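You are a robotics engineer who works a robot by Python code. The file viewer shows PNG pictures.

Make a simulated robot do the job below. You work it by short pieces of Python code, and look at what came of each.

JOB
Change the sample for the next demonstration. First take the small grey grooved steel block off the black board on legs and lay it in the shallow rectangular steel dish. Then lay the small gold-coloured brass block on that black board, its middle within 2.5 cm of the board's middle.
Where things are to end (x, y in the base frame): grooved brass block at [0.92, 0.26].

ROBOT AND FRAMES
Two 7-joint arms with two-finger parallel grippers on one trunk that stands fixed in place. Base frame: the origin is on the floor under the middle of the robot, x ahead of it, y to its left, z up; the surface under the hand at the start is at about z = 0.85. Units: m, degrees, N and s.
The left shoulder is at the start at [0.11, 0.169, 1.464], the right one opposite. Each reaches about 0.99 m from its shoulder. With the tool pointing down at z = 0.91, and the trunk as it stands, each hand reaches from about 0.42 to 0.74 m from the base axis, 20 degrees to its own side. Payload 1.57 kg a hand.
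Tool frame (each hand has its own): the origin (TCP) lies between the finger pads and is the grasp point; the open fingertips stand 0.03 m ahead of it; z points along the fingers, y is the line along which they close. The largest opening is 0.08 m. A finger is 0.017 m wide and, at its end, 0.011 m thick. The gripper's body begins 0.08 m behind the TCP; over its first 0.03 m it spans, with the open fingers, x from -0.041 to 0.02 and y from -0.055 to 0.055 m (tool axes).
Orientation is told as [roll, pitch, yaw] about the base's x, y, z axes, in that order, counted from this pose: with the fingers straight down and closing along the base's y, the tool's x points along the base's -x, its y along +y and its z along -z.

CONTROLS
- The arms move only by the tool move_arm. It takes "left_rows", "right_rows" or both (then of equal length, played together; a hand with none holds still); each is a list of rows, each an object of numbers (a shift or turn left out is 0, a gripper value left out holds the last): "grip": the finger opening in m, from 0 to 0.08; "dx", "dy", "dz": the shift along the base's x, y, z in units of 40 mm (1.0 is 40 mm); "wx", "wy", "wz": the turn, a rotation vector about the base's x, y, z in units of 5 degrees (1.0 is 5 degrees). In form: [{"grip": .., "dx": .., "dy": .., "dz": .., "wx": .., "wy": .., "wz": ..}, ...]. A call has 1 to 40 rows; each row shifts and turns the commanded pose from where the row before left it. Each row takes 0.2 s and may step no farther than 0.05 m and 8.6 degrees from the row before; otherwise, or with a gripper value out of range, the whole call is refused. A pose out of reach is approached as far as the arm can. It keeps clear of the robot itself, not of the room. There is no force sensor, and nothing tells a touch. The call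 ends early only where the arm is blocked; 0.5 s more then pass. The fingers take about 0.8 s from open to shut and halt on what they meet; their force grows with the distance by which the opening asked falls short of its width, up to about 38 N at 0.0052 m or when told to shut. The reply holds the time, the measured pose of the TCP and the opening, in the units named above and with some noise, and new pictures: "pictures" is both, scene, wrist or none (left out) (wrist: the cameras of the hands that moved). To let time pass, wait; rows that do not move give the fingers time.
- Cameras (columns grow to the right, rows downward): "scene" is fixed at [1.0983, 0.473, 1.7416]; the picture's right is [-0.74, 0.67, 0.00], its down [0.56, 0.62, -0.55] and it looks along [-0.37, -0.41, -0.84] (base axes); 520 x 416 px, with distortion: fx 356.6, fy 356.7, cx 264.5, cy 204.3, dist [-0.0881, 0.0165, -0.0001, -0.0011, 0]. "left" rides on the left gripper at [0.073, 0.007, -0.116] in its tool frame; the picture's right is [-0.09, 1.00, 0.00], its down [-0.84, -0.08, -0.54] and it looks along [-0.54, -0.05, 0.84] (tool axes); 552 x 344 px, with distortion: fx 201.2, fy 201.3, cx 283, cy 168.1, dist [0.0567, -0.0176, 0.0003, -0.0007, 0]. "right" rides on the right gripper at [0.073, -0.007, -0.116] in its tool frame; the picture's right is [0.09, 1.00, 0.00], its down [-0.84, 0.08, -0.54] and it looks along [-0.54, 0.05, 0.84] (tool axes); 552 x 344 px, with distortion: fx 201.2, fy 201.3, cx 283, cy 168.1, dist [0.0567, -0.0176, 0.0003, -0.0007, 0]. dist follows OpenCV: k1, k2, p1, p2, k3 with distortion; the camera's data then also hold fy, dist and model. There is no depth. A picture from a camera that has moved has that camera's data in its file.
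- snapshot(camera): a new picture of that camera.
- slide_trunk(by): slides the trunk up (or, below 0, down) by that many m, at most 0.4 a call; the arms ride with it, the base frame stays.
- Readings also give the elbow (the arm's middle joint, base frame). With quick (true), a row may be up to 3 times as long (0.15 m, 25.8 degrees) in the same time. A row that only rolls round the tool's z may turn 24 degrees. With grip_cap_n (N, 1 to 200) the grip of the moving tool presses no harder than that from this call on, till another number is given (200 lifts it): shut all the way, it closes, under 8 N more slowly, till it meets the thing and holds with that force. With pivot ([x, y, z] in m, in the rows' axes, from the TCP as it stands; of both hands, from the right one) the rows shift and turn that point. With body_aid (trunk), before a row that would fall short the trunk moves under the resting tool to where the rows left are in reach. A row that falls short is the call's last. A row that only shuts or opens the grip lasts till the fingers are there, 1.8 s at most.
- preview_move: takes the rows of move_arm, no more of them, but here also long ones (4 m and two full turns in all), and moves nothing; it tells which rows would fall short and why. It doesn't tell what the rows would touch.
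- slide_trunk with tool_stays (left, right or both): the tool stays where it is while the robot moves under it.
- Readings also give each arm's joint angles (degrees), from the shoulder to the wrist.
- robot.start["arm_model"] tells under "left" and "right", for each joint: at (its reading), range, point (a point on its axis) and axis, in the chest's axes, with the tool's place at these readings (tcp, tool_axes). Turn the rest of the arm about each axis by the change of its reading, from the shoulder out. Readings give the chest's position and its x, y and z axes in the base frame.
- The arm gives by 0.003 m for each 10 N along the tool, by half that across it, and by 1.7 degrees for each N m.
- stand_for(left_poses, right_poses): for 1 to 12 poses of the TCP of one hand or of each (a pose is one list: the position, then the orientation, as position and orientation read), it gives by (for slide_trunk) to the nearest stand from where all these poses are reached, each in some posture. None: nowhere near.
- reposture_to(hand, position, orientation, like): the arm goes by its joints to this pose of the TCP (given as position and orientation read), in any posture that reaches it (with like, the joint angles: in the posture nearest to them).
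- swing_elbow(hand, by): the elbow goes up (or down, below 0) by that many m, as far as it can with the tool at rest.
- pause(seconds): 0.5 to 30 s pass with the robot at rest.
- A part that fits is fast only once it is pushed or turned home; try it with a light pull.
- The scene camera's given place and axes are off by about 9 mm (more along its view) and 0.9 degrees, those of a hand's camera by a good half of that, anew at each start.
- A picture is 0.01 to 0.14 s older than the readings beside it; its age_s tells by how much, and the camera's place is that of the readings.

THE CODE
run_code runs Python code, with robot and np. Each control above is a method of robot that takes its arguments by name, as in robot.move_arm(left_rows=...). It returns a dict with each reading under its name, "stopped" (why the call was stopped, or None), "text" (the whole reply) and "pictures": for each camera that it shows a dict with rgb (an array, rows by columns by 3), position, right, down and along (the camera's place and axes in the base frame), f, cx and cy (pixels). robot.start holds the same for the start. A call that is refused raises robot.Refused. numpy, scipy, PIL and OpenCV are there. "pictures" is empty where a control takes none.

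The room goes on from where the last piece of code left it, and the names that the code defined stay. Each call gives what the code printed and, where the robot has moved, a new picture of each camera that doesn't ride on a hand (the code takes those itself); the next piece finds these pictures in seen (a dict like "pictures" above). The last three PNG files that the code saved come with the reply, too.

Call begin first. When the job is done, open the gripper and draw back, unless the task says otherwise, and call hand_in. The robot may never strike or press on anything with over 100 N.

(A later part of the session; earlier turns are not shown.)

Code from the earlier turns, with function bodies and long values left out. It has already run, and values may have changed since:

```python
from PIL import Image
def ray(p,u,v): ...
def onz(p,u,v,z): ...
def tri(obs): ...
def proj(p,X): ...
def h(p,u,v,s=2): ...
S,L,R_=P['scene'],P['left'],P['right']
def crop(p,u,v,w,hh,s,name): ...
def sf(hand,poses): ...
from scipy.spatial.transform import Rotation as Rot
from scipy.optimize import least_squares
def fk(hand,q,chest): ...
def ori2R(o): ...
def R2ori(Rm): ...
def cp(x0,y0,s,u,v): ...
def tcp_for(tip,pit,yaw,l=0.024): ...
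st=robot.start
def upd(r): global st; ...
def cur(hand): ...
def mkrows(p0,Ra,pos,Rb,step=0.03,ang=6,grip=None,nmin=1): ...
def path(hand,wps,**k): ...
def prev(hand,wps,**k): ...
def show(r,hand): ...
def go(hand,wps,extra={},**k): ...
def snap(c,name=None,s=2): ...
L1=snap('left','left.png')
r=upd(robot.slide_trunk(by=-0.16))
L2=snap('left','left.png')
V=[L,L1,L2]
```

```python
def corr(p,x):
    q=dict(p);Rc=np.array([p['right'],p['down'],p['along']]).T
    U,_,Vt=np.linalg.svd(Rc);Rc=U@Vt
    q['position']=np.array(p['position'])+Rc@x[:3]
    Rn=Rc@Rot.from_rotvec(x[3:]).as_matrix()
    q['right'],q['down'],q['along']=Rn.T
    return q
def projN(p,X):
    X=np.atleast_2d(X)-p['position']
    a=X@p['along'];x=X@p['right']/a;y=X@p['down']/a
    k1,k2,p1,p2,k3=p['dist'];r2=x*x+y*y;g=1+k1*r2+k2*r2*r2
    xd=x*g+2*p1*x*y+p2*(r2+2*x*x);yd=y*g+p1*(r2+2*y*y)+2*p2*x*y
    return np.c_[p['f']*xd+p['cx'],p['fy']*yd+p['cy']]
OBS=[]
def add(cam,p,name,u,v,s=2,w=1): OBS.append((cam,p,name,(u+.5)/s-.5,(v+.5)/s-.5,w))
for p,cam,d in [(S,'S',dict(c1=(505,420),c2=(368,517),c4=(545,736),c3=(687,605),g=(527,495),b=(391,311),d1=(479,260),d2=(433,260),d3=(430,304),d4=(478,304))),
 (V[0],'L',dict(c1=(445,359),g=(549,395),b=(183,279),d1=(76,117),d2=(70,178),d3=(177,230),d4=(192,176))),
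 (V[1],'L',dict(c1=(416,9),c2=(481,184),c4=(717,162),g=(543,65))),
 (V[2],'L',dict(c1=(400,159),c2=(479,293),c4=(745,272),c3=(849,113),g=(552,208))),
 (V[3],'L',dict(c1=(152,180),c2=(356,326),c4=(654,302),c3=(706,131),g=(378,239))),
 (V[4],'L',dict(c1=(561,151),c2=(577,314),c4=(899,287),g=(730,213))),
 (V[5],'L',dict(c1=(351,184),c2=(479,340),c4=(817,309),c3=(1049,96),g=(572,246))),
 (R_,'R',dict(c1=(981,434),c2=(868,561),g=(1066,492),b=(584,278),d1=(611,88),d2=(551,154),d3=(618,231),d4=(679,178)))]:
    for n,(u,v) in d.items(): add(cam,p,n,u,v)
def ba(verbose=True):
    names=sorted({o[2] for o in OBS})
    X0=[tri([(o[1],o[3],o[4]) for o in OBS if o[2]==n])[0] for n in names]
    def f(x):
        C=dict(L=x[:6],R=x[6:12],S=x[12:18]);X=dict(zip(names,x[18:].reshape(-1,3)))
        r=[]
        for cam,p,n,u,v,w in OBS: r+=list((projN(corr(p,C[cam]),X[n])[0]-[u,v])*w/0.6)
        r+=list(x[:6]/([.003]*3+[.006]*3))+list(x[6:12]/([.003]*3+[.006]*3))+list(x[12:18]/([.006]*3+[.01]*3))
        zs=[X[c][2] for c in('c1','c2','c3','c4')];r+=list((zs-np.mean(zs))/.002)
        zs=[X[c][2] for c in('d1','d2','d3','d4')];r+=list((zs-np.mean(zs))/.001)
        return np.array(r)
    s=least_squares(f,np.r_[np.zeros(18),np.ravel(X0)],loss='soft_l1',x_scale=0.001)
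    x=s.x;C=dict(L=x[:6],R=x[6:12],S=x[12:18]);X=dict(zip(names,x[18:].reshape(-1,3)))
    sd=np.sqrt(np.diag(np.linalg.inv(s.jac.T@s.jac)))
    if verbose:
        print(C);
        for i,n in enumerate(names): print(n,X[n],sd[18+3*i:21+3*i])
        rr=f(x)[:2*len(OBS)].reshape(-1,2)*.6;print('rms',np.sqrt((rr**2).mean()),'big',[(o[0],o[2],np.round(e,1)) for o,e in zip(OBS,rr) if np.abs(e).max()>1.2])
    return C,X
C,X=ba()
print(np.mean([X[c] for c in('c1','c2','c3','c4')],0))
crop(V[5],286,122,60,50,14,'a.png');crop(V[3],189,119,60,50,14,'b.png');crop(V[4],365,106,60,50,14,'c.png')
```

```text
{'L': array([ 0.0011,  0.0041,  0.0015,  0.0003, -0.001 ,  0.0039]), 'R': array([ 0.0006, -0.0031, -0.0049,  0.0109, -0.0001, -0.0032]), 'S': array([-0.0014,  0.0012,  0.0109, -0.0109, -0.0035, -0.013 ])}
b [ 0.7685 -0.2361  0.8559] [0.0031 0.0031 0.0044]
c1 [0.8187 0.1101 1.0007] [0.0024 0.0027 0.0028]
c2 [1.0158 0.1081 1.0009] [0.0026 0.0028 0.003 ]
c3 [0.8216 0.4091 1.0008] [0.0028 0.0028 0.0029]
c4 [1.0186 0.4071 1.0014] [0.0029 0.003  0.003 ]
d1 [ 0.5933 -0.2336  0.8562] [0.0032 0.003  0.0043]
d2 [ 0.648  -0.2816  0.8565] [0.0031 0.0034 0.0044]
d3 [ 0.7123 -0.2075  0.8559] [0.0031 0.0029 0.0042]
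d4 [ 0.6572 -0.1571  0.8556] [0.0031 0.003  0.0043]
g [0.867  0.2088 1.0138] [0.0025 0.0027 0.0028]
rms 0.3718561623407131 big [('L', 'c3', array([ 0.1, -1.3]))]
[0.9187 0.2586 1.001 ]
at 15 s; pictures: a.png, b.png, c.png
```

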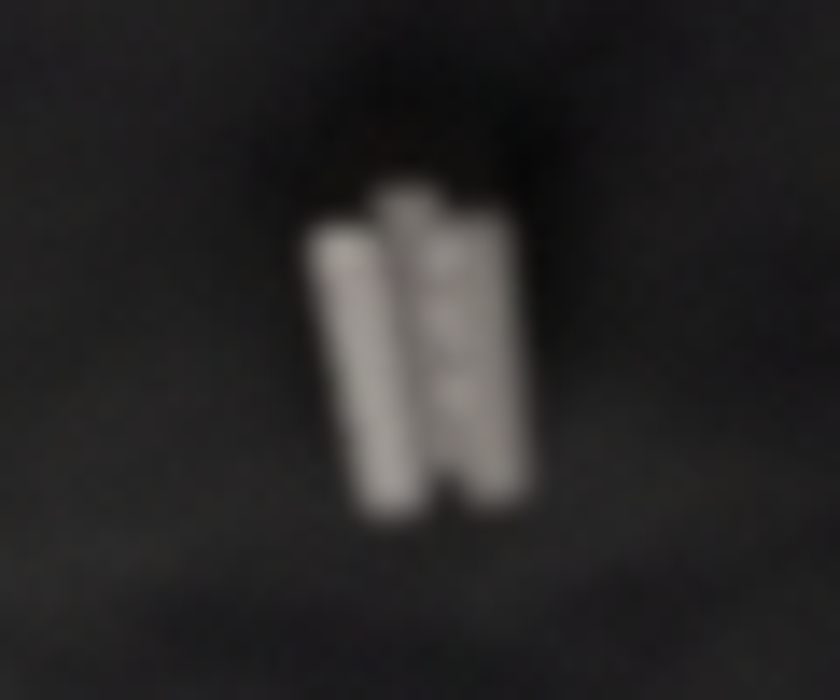

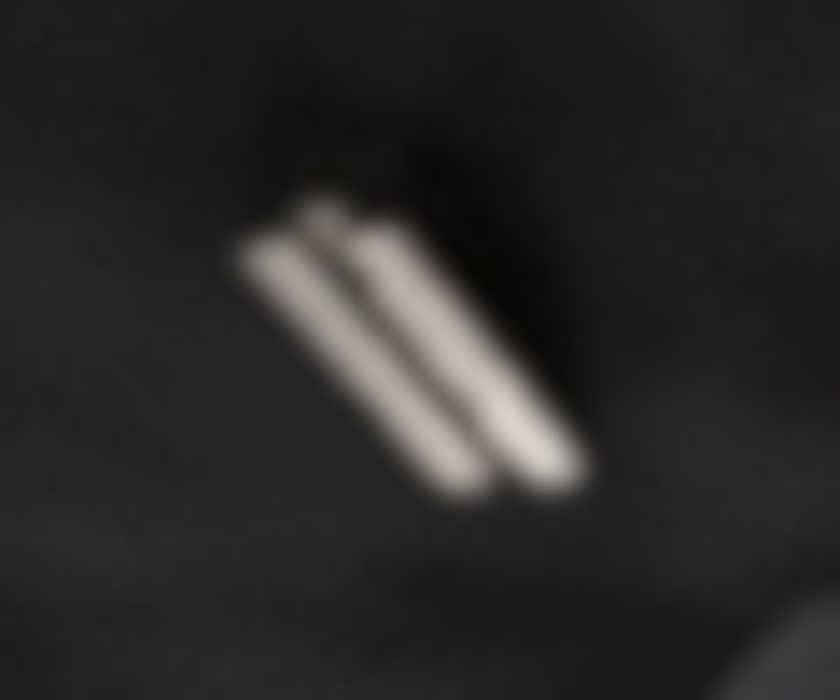

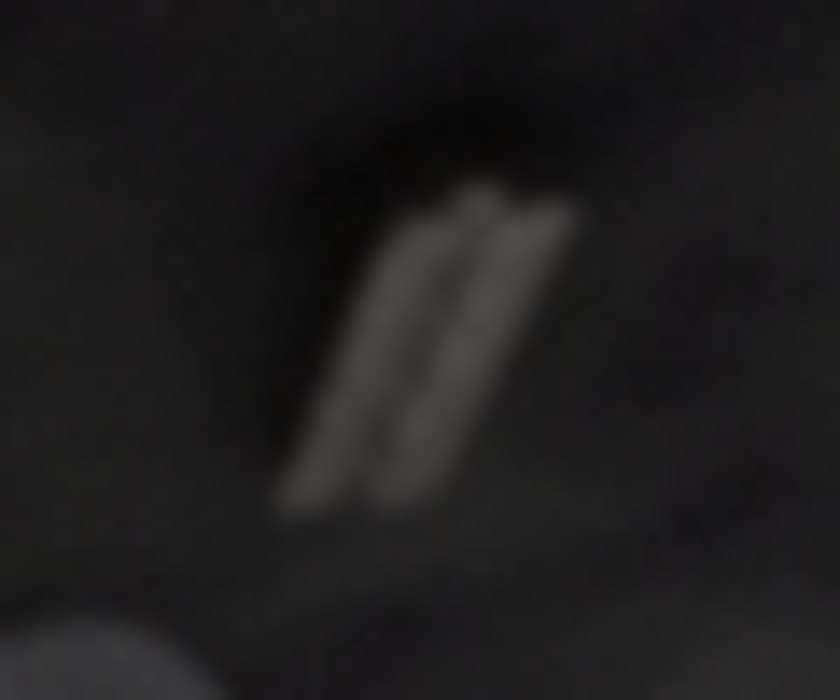

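```python
from PIL import ImageDraw
def overlay(p,cam,lines,u,v,w,hh,s,name,gain=1.0,gamma=0.7):
    q=corr(p,C[cam]);x0,y0=int(u-w/2),int(v-hh/2)
    a=(255*np.clip((p['rgb']/255.)**gamma*gain,0,1)).astype(np.uint8)
    im=Image.fromarray(a).crop((x0,y0,x0+w,y0+hh)).resize((w*s,hh*s),Image.BICUBIC);d=ImageDraw.Draw(im)
    for pts,col in lines:
        uv=(projN(q,np.array(pts))-[x0,y0]+.5)*s-.5
        d.line([tuple(k) for k in uv],fill=col,width=1)
    im.save(name)
def fingers(pos,Rm,op):
    out=[]
    for sg in(-1,1):
        y=sg*op/2
        out.append(([pos+Rm@np.array(k) for k in [(.0085,y,-.03),(.0085,y,.03),(-.0085,y,.03),(-.0085,y,-.03)]],'red'))
        out.append(([pos+Rm@np.array(k) for k in [(.0085,y,.03),(.0085,y+sg*.011,.03),(.0085,y+sg*.011,0.0)]],'yellow'))
    return out
r=upd(robot.pause(seconds=0.5));p=snap('left');pos,Rm=cur('left')
overlay(p,'L',fingers(pos,Rm,0.08),285,160,200,120,6,'a.png')
Rr=ori2R(robot.start['right_orientation'])
overlay(R_,'R',fingers(np.array(robot.start['right_position']),Rr,0.08),285,170,200,120,6,'b.png')
```

```text
at 15 s; pictures: scene, a.png, b.png
```

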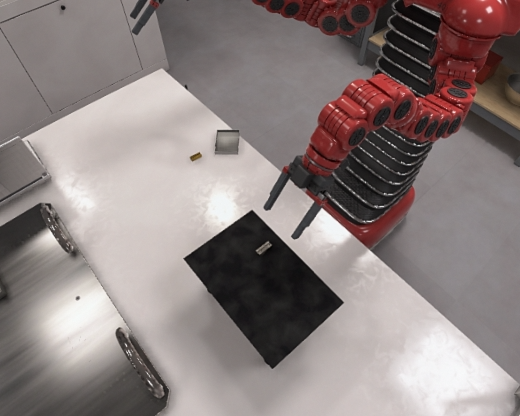

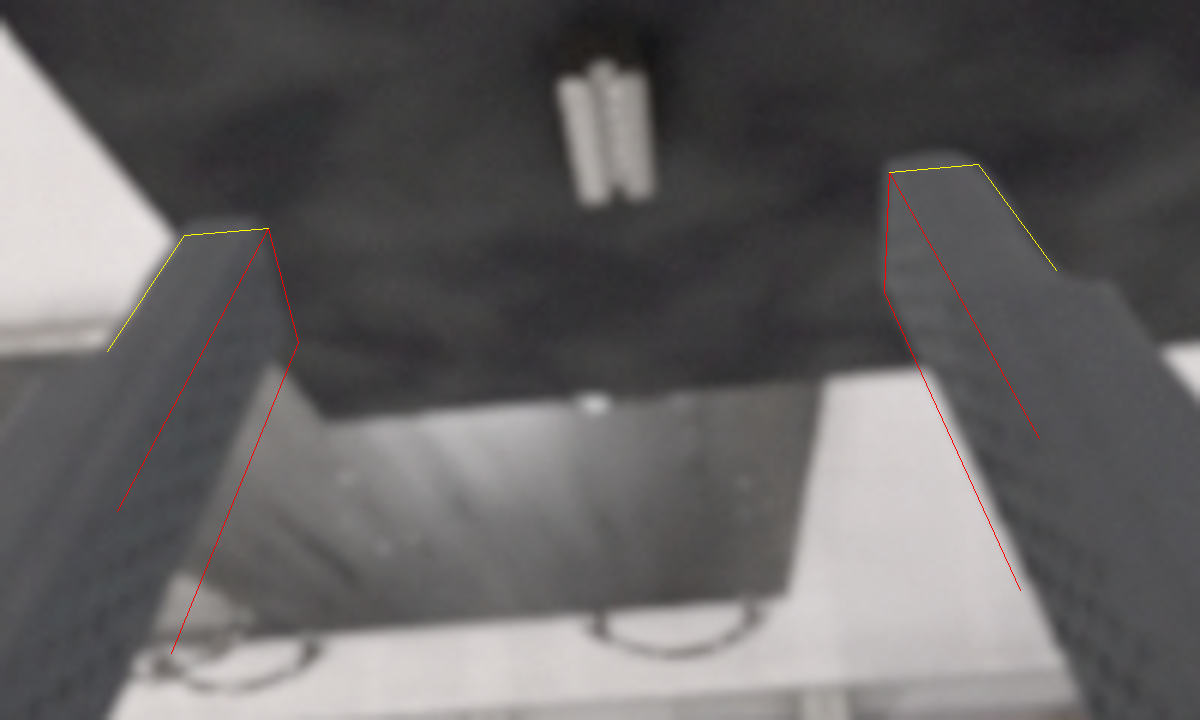

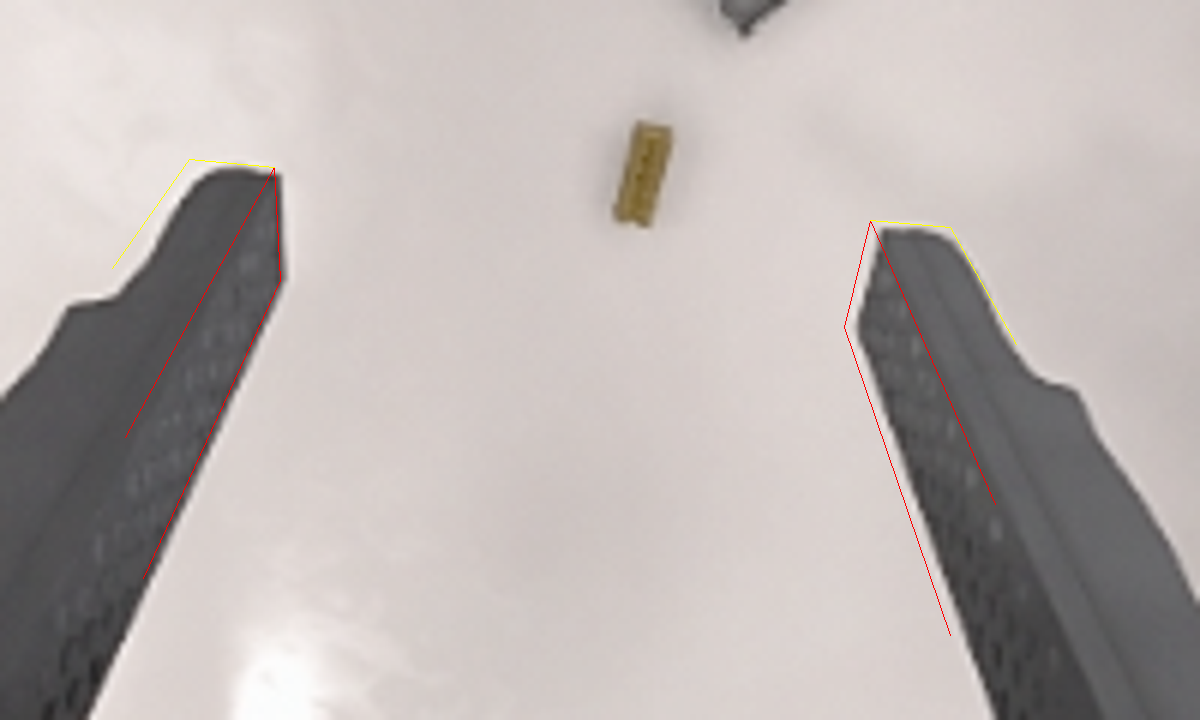

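```python
FIX=[]
for (sx,sy),uv in {(1,-1):(259,220),(-1,-1):(286,333),(1,1):(887,161),(-1,1):(886,283)}.items():
    FIX.append(('L',p,pos+Rm@np.array([.0085*sx,.04*sy,.03]),*cp(185,100,6,*uv)))
for (sx,sy),uv in {(1,-1):(281,174),(-1,-1):(283,283),(1,1):(884,229),(-1,1):(857,332)}.items():
    FIX.append(('R',R_,np.array(robot.start['right_position'])+Rr@np.array([.0085*sx,.04*sy,.03]),*cp(185,110,6,*uv)))
def ba(verbose=True):
    names=sorted({o[2] for o in OBS})
    X0=[tri([(o[1],o[3],o[4]) for o in OBS if o[2]==n])[0] for n in names]
    def f(x):
        C=dict(L=x[:6],R=x[6:12],S=x[12:18]);X=dict(zip(names,x[18:].reshape(-1,3)))
        r=[]
        for cam,p,n,u,v,w in OBS: r+=list((projN(corr(p,C[cam]),X[n])[0]-[u,v])*w/0.6)
        for cam,p,Xw,u,v in FIX: r+=list((projN(corr(p,C[cam]),Xw)[0]-[u,v])/0.6)
        r+=list(x[:6]/([.003]*3+[.006]*3))+list(x[6:12]/([.003]*3+[.006]*3))+list(x[12:18]/([.006]*3+[.01]*3))
        zs=[X[c][2] for c in('c1','c2','c3','c4')];r+=list((zs-np.mean(zs))/.002)
        zs=[X[c][2] for c in('d1','d2','d3','d4')];r+=list((zs-np.mean(zs))/.001)
        return np.array(r)
    s=least_squares(f,np.r_[np.zeros(18),np.ravel(X0)],loss='soft_l1',x_scale=0.001)
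    x=s.x;C=dict(L=x[:6],R=x[6:12],S=x[12:18]);X=dict(zip(names,x[18:].reshape(-1,3)))
    sd=np.sqrt(np.diag(np.linalg.inv(s.jac.T@s.jac)))
    if verbose:
        print(C);
        for i,n in enumerate(names): print(n,X[n],sd[18+3*i:21+3*i])
        rr=f(x)[:2*len(OBS)].reshape(-1,2)*.6;print('rms',np.sqrt((rr**2).mean()),'big',[(o[0],o[2],np.round(e,1)) for o,e in zip(OBS,rr) if np.abs(e).max()>1.2])
        print('fix',f(x)[2*len(OBS):2*len(OBS)+2*len(FIX)]*.6)
    return C,X
C,X=ba()
print(np.mean([X[c] for c in('c1','c2','c3','c4')],0))
for k,(x0,y0),pts in [(5,(256,97),[(305,228),(508,208),(535,505),(365,525)]),(3,(159,94),[(232,245),(405,218),(597,485),(445,502)]),(4,(335,81),[(400,222),(585,198),(420,505),(268,515)])]:
    W=np.array([onz(corr(V[k],C['L']),*cp(x0,y0,14,*q),X['g'][2]) for q in pts]);d=W[2]+W[3]-W[0]-W[1];print(W.mean(0),np.linalg.norm(d)/2,np.degrees(np.arctan2(d[1],d[0])),np.linalg.norm(W[1]-W[0]))
```

```text
{'L': array([ 0.0018,  0.005 ,  0.0036, -0.0003, -0.0015,  0.004 ]), 'R': array([-0.0011, -0.0051, -0.003 ,  0.0041,  0.0023, -0.0012]), 'S': array([-0.0021,  0.0011,  0.0098, -0.0129, -0.0044, -0.0119])}
b [ 0.7708 -0.2364  0.8544] [0.0017 0.0014 0.0025]
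c1 [0.8211 0.1105 1.0006] [0.0009 0.0006 0.0008]
c2 [1.0183 0.1084 1.0013] [0.0015 0.0009 0.001 ]
c3 [0.8242 0.4096 1.001 ] [0.0012 0.0008 0.001 ]
c4 [1.0212 0.4075 1.0017] [0.0017 0.0011 0.0011]
d1 [ 0.5954 -0.2339  0.8545] [0.0013 0.0012 0.0022]
d2 [ 0.65   -0.2819  0.8549] [0.0014 0.0016 0.0023]
d3 [ 0.7144 -0.2078  0.8543] [0.0016 0.0012 0.0021]
d4 [ 0.6594 -0.1573  0.8539] [0.0014 0.0017 0.0022]
g [0.8693 0.2093 1.014 ] [0.0012 0.0006 0.0008]
rms 0.3927130783372488 big [('L', 'c3', array([ 0.1, -1.3]))]
fix [-0.0812 -0.2534  0.577   0.2148  0.1591  0.0854 -0.5618  0.0615 -0.1631
 -0.1658  0.444   0.5507 -0.1324 -0.6633 -0.1608  0.1031]
[0.9212 0.259  1.0011]
[0.871  0.2094 1.014 ] 0.040532746625252365 -0.5686942621857435 0.01489057087771159
[0.8713 0.2093 1.014 ] 0.0400642353061171 -3.111449609184288 0.015874995131412002
[0.8704 0.2087 1.014 ] 0.03931521930405013 -1.6322004765541769 0.014406827966030312
at 15 s; pictures: none, as the robot has not moved
```

```python
def tcp_at(cx,cy,zlow,pit,yaw,off=0.0024):
    Rm=ori2R([0,pit,yaw]);low=Rm@np.array([.0085,0,.03]);f=np.array([np.cos(np.radians(yaw)),np.sin(np.radians(yaw)),0])
    return np.array([cx,cy,zlow])-f*off-low
G=tcp_at(0.870,0.2092,1.0045,-35,-2);print(G)
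r=prev('left',[(G+[0,0,0.025],[0,-35,-2]),(G,[0,-35,-2])])
def block(c,yaw,ztop,hh=0.012,l=0.04,w=0.0145):
    f=np.array([np.cos(np.radians(yaw)),np.sin(np.radians(yaw)),0]);s=np.array([-f[1],f[0],0]);c=np.array([c[0],c[1],ztop])
    T=[c+f*a*l/2+s*b*w/2 for a,b in[(-1,-1),(1,-1),(1,1),(-1,1),(-1,-1)]]
    return [(T,'lime'),([T[0],T[0]-[0,0,hh],T[3]-[0,0,hh],T[3]],'cyan')]
if 'every row' in r['text']:
    go('left',[(G+[0,0,0.022],[0,-35,-2])],grip=0.045,step=0.015)
    r=upd(robot.pause(seconds=0.5));show(r,'left');p=snap('left','left.png');pos,Rm=cur('left')
    overlay(p,'L',fingers(pos,Rm,r['left_opening'])+block((0.870,0.2092),-2,1.014),285,135,130,90,8,'a.png')
```

```text
[0.8574 0.2096 1.0339]
every row is in reach
stopped None t 17.0 [0.8563, 0.2113, 1.0532] [-0.1, -34.7, -2.4] 0.0452 [12.0, 35.3, -4.7, 2.7, 5.4, -27.2, -3.8] elbow [0.5195, 0.2142, 1.2109] chest [0.0039, -0.0015, 1.1676]
stopped None t 17.5 [0.8575, 0.2111, 1.0547] [0.0, -34.8, -2.3] 0.0452 [12.1, 35.2, -4.8, 2.9, 5.2, -27.3, -3.6] elbow [0.5195, 0.2142, 1.2109] chest [0.0039, -0.0015, 1.1676]
at 17 s; pictures: scene, left.png, a.png
```

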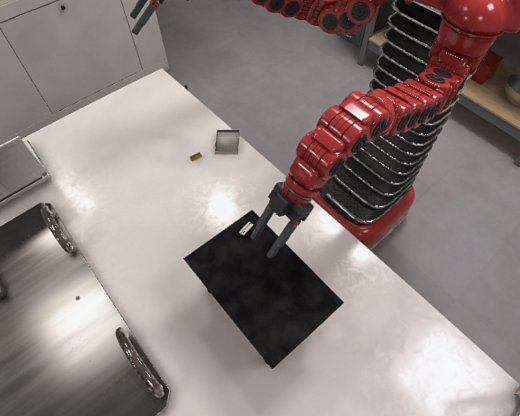

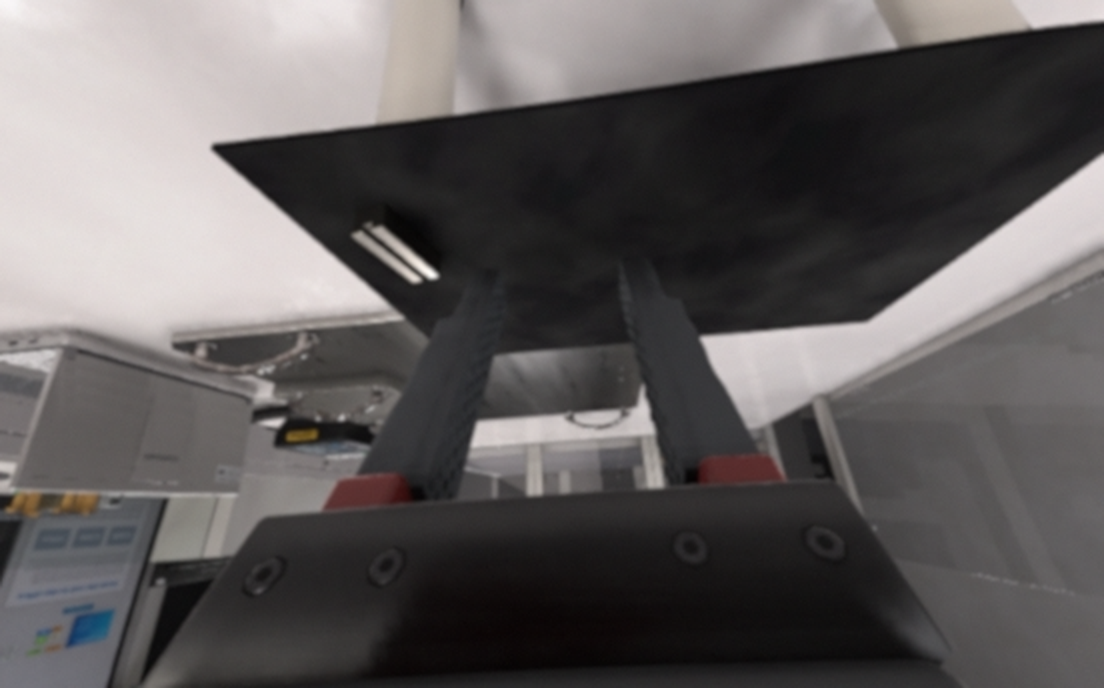

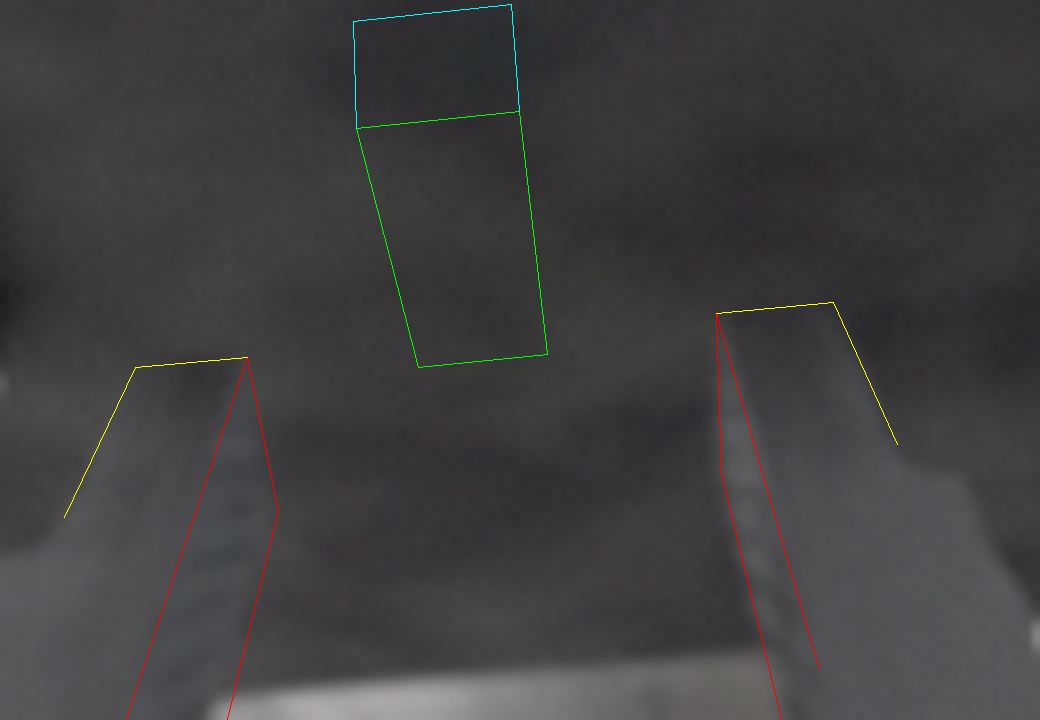

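```python
r=upd(robot.pause(seconds=1.0));show(r,'left');print(r['text'])
p6=snap('left');S2=snap('scene')
Sc=corr(S2,C['S'])
bl=[([X['c1'],X['c2'],X['c4'],X['c3'],X['c1']],'red')]
overlay(S2,'S',bl,263,285,180,180,5,'a.png')
overlay(p6,'L',bl,190,115,190,120,6,'b.png')
d=np.abs(S2['rgb'].astype(int)-S['rgb']).max(2);Image.fromarray(np.clip(d*3,0,255).astype(np.uint8)).resize((1040,832)).save('c.png')
print(onz(corr(p6,C['L']),*h(p6,395,252)[1:],1.014),onz(Sc,245.5,229,1.014))
```

```text
stopped None t 18.5 [0.8574, 0.2113, 1.0543] [0.0, -34.8, -2.3] 0.0452 [12.2, 35.2, -4.8, 2.9, 5.2, -27.3, -3.5] elbow [0.5223, 0.2147, 1.2106] chest [0.0039, -0.0015, 1.1676]
time_s: 18.5
left_position: [0.8574, 0.2113, 1.0543]
left_orientation: [0.0, -34.8, -2.3]
left_opening: 0.0452
left_joint angles: [12.2, 35.2, -4.8, 2.9, 5.2, -27.3, -3.5]
left_elbow: [0.5223, 0.2147, 1.2106]
right_position: [0.7201, -0.4997, 1.1977]
right_orientation: [0.2, -44.9, -25.1]
right_opening: 0.08
right_joint angles: [61.8, 36.6, -19.3, 9.8, 8.7, -33.0, 10.1]
right_elbow: [0.4048, -0.3921, 1.2538]
trunk travel left (down, up): [-0.568, 0.322]
chest position: [0.0039, -0.0015, 1.1676]
chest axes: [[1.0, 0.0, -0.0034], [0.0, 1.0, 0.0007], [0.0034, -0.0007, 1.0]]
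[0.8631 0.1465 1.014 ] [0.8708 0.1471 1.014 ]
at 18 s; pictures: scene, a.png, b.png, c.png
```

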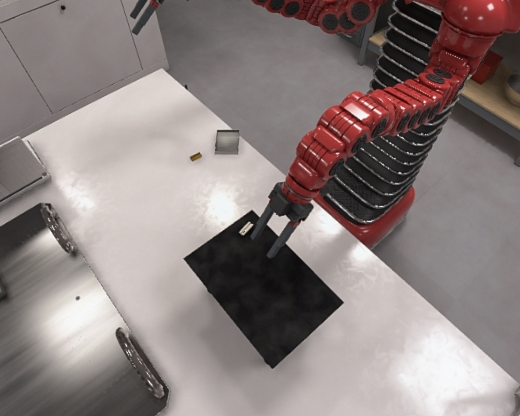

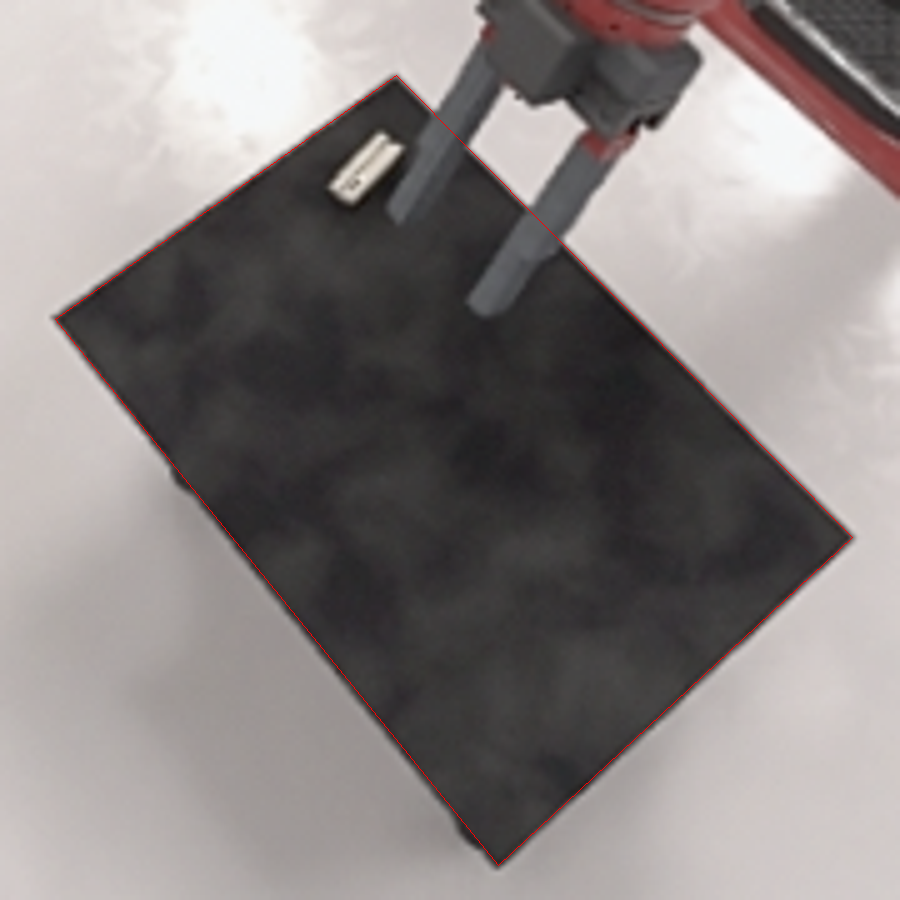

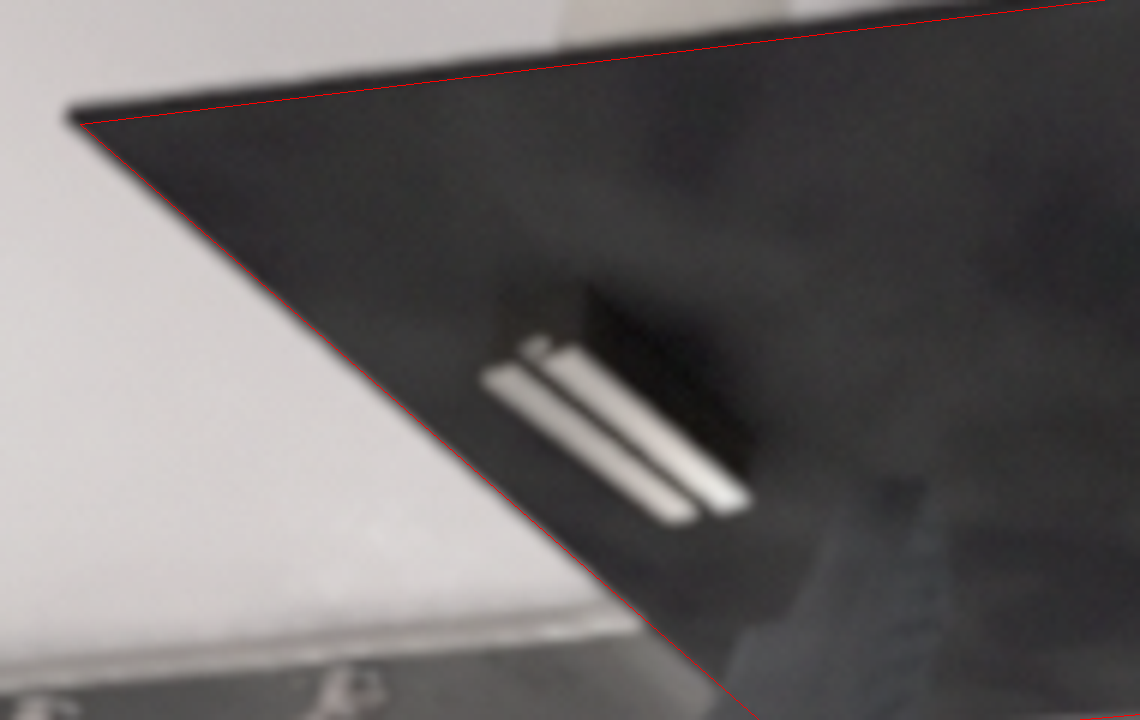

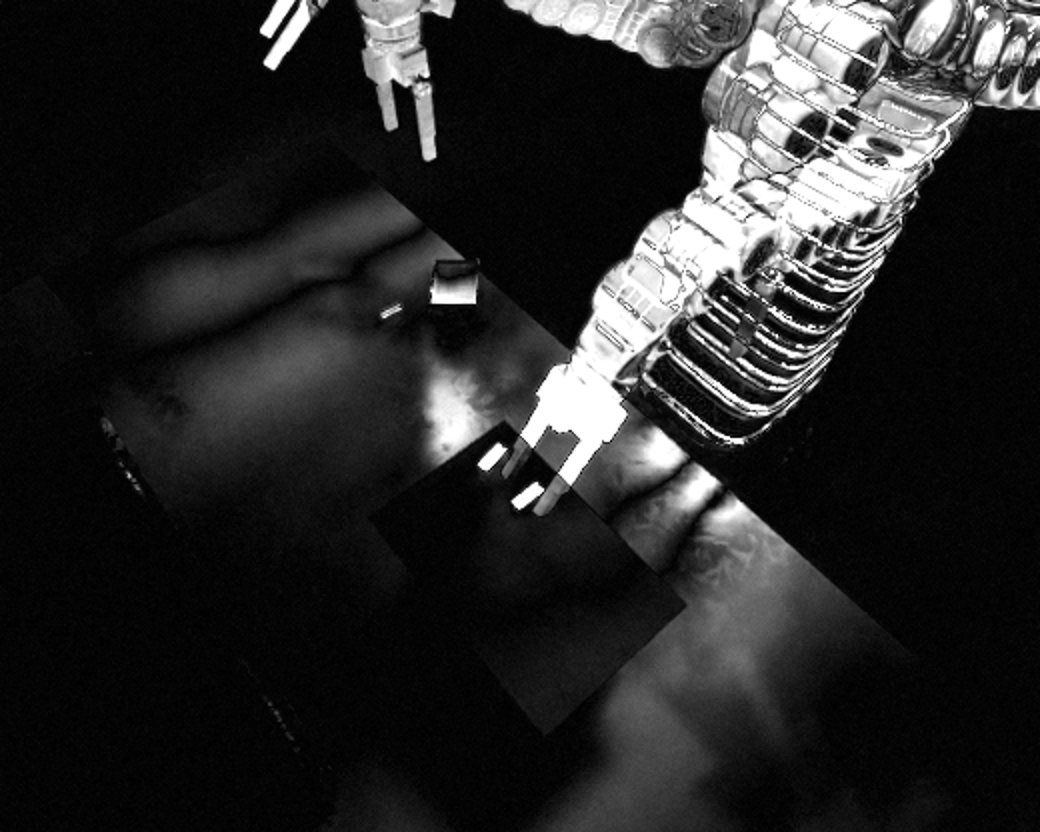

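```python
pos,Rm=cur('left')
go('left',[(pos+[0,0,0.035],[0,-35,-2])],step=0.004)
V.append(p6);robot.pause(seconds=0.5);V.append(snap('left'))
r=prev('left',[([0.853,0.146,1.088],[0,-37,5]),([0.853,0.146,1.034],[0,-37,5])],step=0.01)
r=prev('left',[([0.853,0.146,1.088],[0,-40,10]),([0.853,0.146,1.034],[0,-40,10])],step=0.01)
for q in [(480,376),(577,343),(753,502),(672,527)]:
    print(onz(corr(p6,C['L']),*cp(95,55,6,*q),1.014))
for q in [(329,186),(384,131),(404,149),(349,207)]:
    print(onz(Sc,*cp(173,195,5,*q),1.014))
```

```text
stopped None t 20.5 [0.8574, 0.2111, 1.0758] [0.2, -35.0, -2.1] 0.0452 [8.1, 37.5, -2.2, 0.1, 4.8, -25.9, -5.0] elbow [0.5177, 0.207, 1.2402] chest [0.0044, -0.0007, 1.1692]
every row is in reach
every row is in reach
[0.8503 0.1363 1.014 ]
[0.8465 0.1507 1.014 ]
[0.8843 0.156  1.014 ]
[0.8887 0.1416 1.014 ]
[0.8876 0.142  1.014 ]
[0.8502 0.1363 1.014 ]
[0.8493 0.1498 1.014 ]
[0.8875 0.1563 1.014 ]
at 21 s; pictures: scene
```

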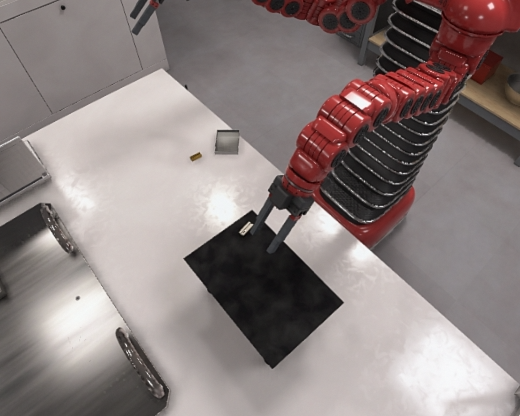

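```python
print(st['text'])
r=upd(robot.pause(seconds=0.5));show(r,'left')
G=tcp_at(0.868,0.146,1.0048,-45,8,off=0);print(G)
prev('left',[([0.845,0.211,1.08],[0,-40,-2]),([0.845,0.211,1.09],[0,-45,0])],step=0.003,ang=0.7)
prev('left',[([0.845,0.211,1.08],[0,-40,-2]),([0.845,0.211,1.09],[0,-45,0]),(G+[0,0,0.055],[0,-45,8]),(G,[0,-45,8])],step=0.01,ang=2)
```

```text
time_s: 20.5
left_position: [0.8574, 0.2111, 1.0758]
left_orientation: [0.2, -35.0, -2.1]
left_opening: 0.0452
left_joint angles: [8.1, 37.5, -2.2, 0.1, 4.8, -25.9, -5.0]
left_elbow: [0.5177, 0.207, 1.2402]
left hand out of reach, approached as far as the arm can: row 7 (row 7: joint 2 at its end (1 is at the shoulder); short by 0.005 m and 0.0 degrees)
right_position: [0.7202, -0.4998, 1.1974]
right_orientation: [0.1, -44.9, -25.0]
right_opening: 0.08
right_joint angles: [62.0, 36.4, -19.4, 9.9, 8.4, -33.0, 10.1]
right_elbow: [0.4048, -0.3921, 1.2538]
left joints allow a turn about the tool's z of: [170.0, -180.0]
trunk travel left (down, up): [-0.568, 0.322]
chest position: [0.0044, -0.0007, 1.1692]
chest axes: [[1.0, 0.0, -0.0034], [0.0, 1.0, 0.0006], [0.0034, -0.0006, 1.0]]
stopped None t 21.5 [0.8561, 0.2112, 1.0754] [0.2, -35.0, -2.1] 0.0452 [8.0, 37.5, -2.2, 0.1, 4.8, -25.9, -5.0] elbow [0.5177, 0.207, 1.2402] chest [0.0044, -0.0008, 1.1692]
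[0.8529 0.1439 1.032 ]
every row is in reach
every row is in reach
at 22 s; pictures: scene
```

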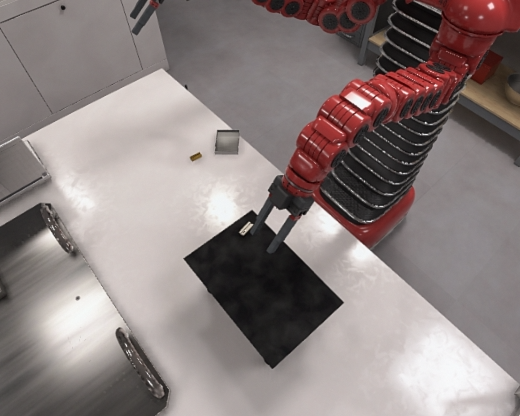

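```python
def show(r,hand):
    print('stopped',r['stopped'],'t',r['time_s'],r[hand+'_position'],r[hand+'_orientation'],r[hand+'_opening'],r[hand+'_joint angles'],'elbow',r[hand+'_elbow'],'chest',r['chest position'])
    for l in r['text'].split('\n'):
        if 'reach' in l or 'block' in l or 'short' in l: print('  !!',l)
go('left',[([0.845,0.211,1.08],[0,-40,-2]),([0.845,0.211,1.09],[0,-45,0])],step=0.002,ang=0.5)
go('left',[(G+[0,0,0.055],[0,-45,8])],step=0.003,ang=0.7)
r=upd(robot.pause(seconds=0.5));show(r,'left');p=snap('left','left.png');pos,Rm=cur('left');V.append(p)
overlay(p,'L',fingers(pos,Rm,r['left_opening'])+block((0.868,0.146),8.3,1.014),285,115,130,110,8,'a.png')
```

```text
stopped None t 26.3 [0.8423, 0.2081, 1.0896] [-0.2, -44.7, 0.1] 0.0452 [6.1, 28.8, -1.2, 14.2, 2.6, -32.8, -2.2] elbow [0.511, 0.2019, 1.1493] chest [0.0045, -0.001, 1.1694]
stopped None t 31.1 [0.8551, 0.1466, 1.0902] [0.1, -45.1, 8.0] 0.0452 [-2.8, 29.7, -2.0, 12.3, -10.5, -31.3, 9.7] elbow [0.5129, 0.1332, 1.1559] chest [0.0046, -0.0013, 1.1694]
stopped None t 31.6 [0.8551, 0.1465, 1.0902] [0.0, -45.1, 7.8] 0.0452 [-2.8, 29.7, -2.0, 12.3, -10.5, -31.3, 9.7] elbow [0.5129, 0.1332, 1.1559] chest [0.0046, -0.0013, 1.1694]
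at 32 s; pictures: scene, left.png, a.png
```

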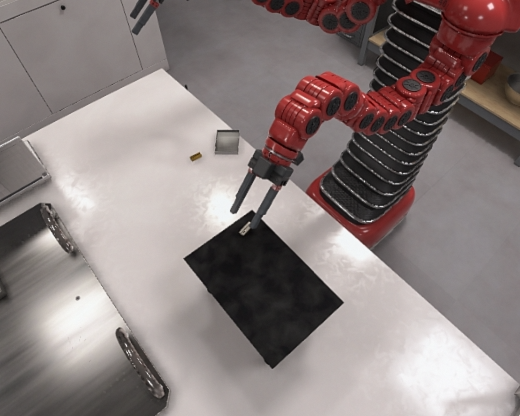

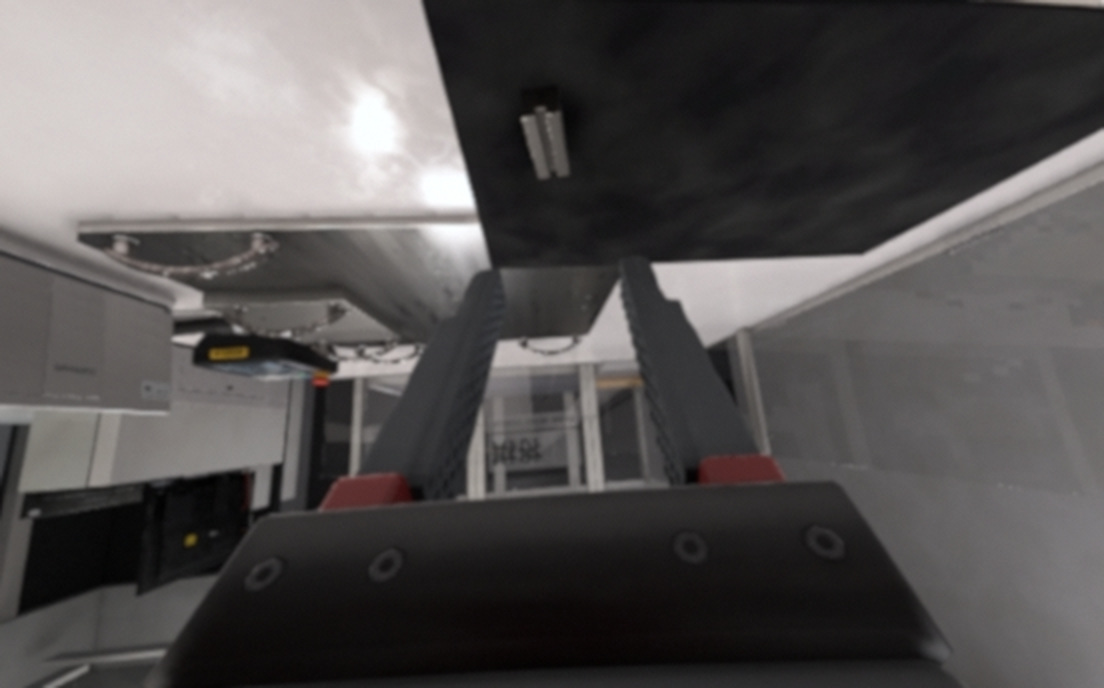

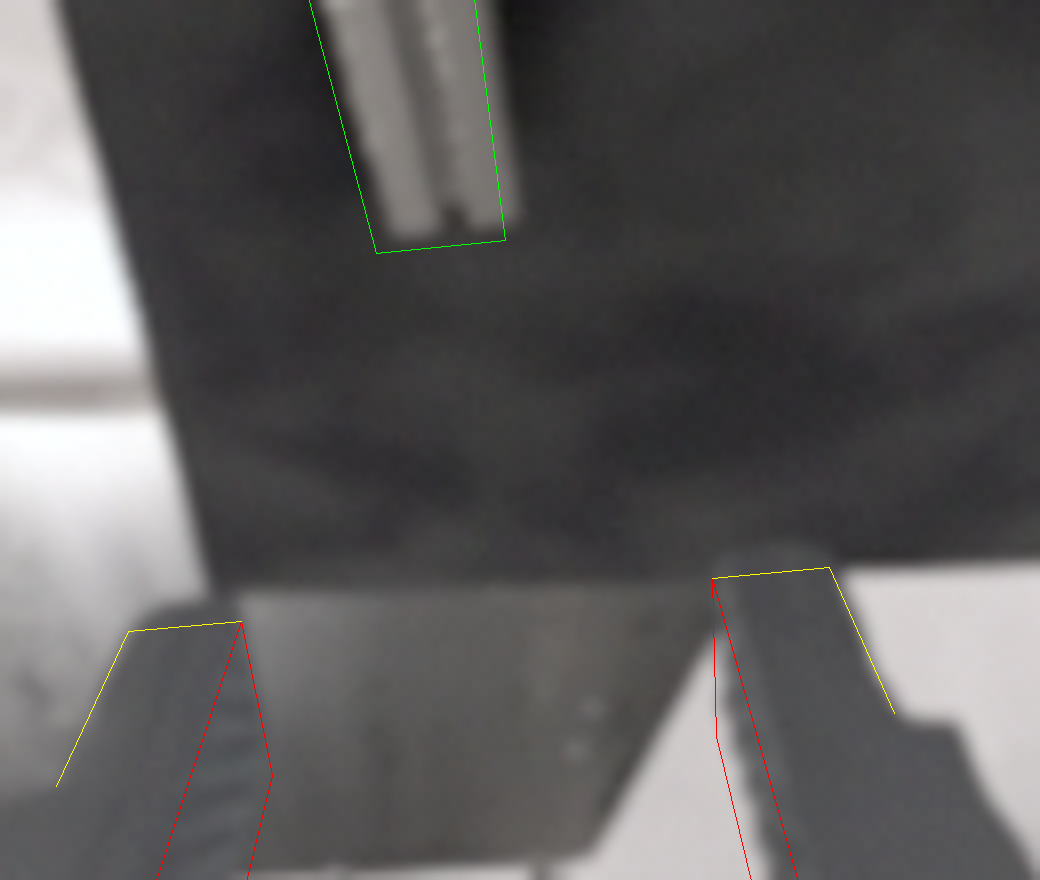

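```python
def settle(hand='left',n=3):
    ps=[];os_=[]
    r=upd(robot.pause(seconds=0.5))
    for i in range(n):
        if i: r=upd(robot.pause(seconds=0.5))
        ps.append(r[hand+'_position']);os_.append(r[hand+'_orientation'])
    r[hand+'_position']=list(np.round(np.mean(ps,0),4).tolist());r[hand+'_orientation']=list(np.round(np.mean(os_,0),2).tolist())
    show(r,hand);return r
def look(lines,name='a.png',u=280,v=120,w=130,hh=110,s=8,full='left.png'):
    rr=robot.snapshot(camera='left');p=rr['pictures']['left']
    if full: Image.fromarray(p['rgb']).resize((1104,688),Image.LANCZOS).save(full)
    # tool pose from the camera's own given pose
    Rc=np.array([p['right'],p['down'],p['along']]).T;Rt=Rc@RCT.T;pt=p['position']-Rt@PCT
    overlay(p,'L',fingers(pt,Rt,st['left_opening'])+lines,u,v,w,hh,s,name);print('tool by camera',pt,R2ori(Rt))
    return p
Rt0=ori2R(robot.start['left_orientation']);RCT=Rt0.T@np.array([L['right'],L['down'],L['along']]).T;PCT=np.array([0.073,0.007,-0.116])
print(RCT.T, Rt0.T@(L['position']-robot.start['left_position']))
G=tcp_at(0.8675,0.1465,1.0048,-45,8,off=0)
settle()
go('left',[(G+[0,0,0.018],[0,-45,8])],step=0.002,ang=0.5)
settle();p=look(block((0.868,0.146),8.3,1.014));V.append(p)
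```

```text
[[-0.0924  0.9957 -0.0013]
 [-0.8362 -0.0783 -0.5429]
 [-0.5407 -0.049   0.8398]] [ 0.0733  0.0068 -0.1129]
stopped None t 33.1 [0.8551, 0.1465, 1.0902] [0.0, -45.1, 7.8] 0.0452 [-2.8, 29.7, -2.0, 12.3, -10.5, -31.3, 9.7] elbow [0.5129, 0.1332, 1.1559] chest [0.0046, -0.0012, 1.1694]
stopped None t 37.8 [0.8515, 0.1422, 1.0487] [0.2, -45.1, 8.3] 0.0452 [-3.5, 27.1, -2.0, 14.1, -11.7, -31.2, 10.1] elbow [0.5121, 0.1292, 1.1168] chest [0.0046, -0.0012, 1.1694]
stopped None t 39.3 [0.8515, 0.1422, 1.0487] [0.2, -45.1, 8.3] 0.0452 [-3.5, 27.1, -2.0, 14.1, -11.7, -31.2, 10.1] elbow [0.5121, 0.1292, 1.1168] chest [0.0045, -0.0013, 1.1694]
tool by camera [0.8525 0.1421 1.0467] [  0.1412 -45.0399   8.2028]
at 39 s; pictures: scene, left.png, a.png
```

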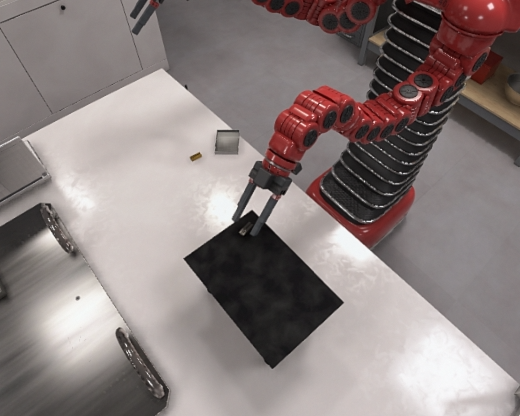

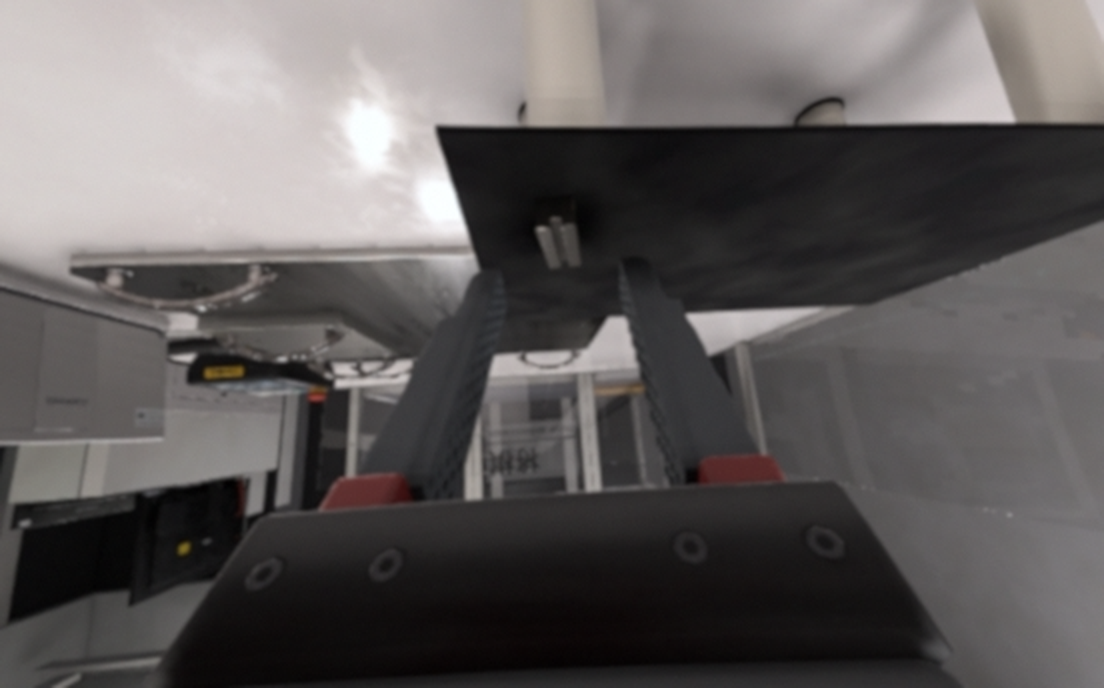

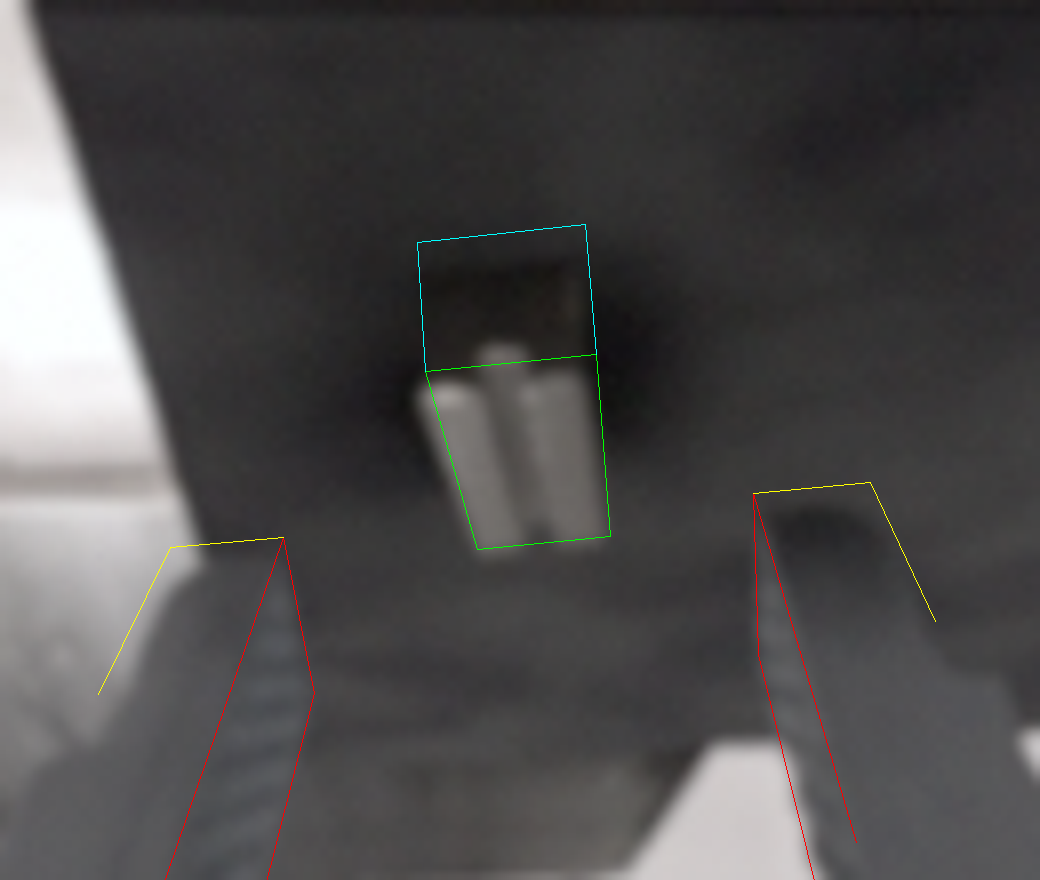

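```python
PCT=np.array([0.073,0.007,-0.1135])
G=tcp_at(0.8678,0.146,1.0062,-45,8,off=0)
go('left',[(G+[0,0,0.004],[0,-45,8])],step=0.0015,ang=0.5)
settle(n=1)
go('left',[(G,[0,-45,8])],step=0.001,ang=0.5)
settle(n=1);p=look(block((0.868,0.146),8.3,1.014,hh=0.0105),v=135,hh=80);V.append(p);print(G)
```

```text
stopped None t 41.2 [0.8547, 0.145, 1.037] [-0.2, -45.3, 8.0] 0.0452 [-3.0, 26.7, -2.0, 14.2, -10.8, -30.7, 9.8] elbow [0.5116, 0.1319, 1.1089] chest [0.0045, -0.0012, 1.1694]
stopped None t 41.7 [0.8549, 0.1449, 1.0367] [-0.3, -45.3, 8.0] 0.0452 [-3.0, 26.7, -2.0, 14.1, -10.8, -30.6, 9.8] elbow [0.5116, 0.1319, 1.1089] chest [0.0045, -0.0012, 1.1694]
stopped None t 43.0 [0.8516, 0.1436, 1.0337] [0.4, -44.9, 7.7] 0.0452 [-3.3, 26.5, -2.0, 14.3, -11.3, -30.9, 9.7] elbow [0.5106, 0.1326, 1.1032] chest [0.0045, -0.0012, 1.1694]
stopped None t 43.5 [0.8516, 0.1436, 1.034] [0.4, -44.9, 7.7] 0.0452 [-3.3, 26.5, -2.0, 14.3, -11.3, -30.9, 9.7] elbow [0.5106, 0.1326, 1.1032] chest [0.0045, -0.0012, 1.1694]
tool by camera [0.8506 0.1448 1.0342] [  0.3084 -44.7808   7.7072]
[0.8527 0.1439 1.0334]
at 43 s; pictures: scene, left.png, a.png
```

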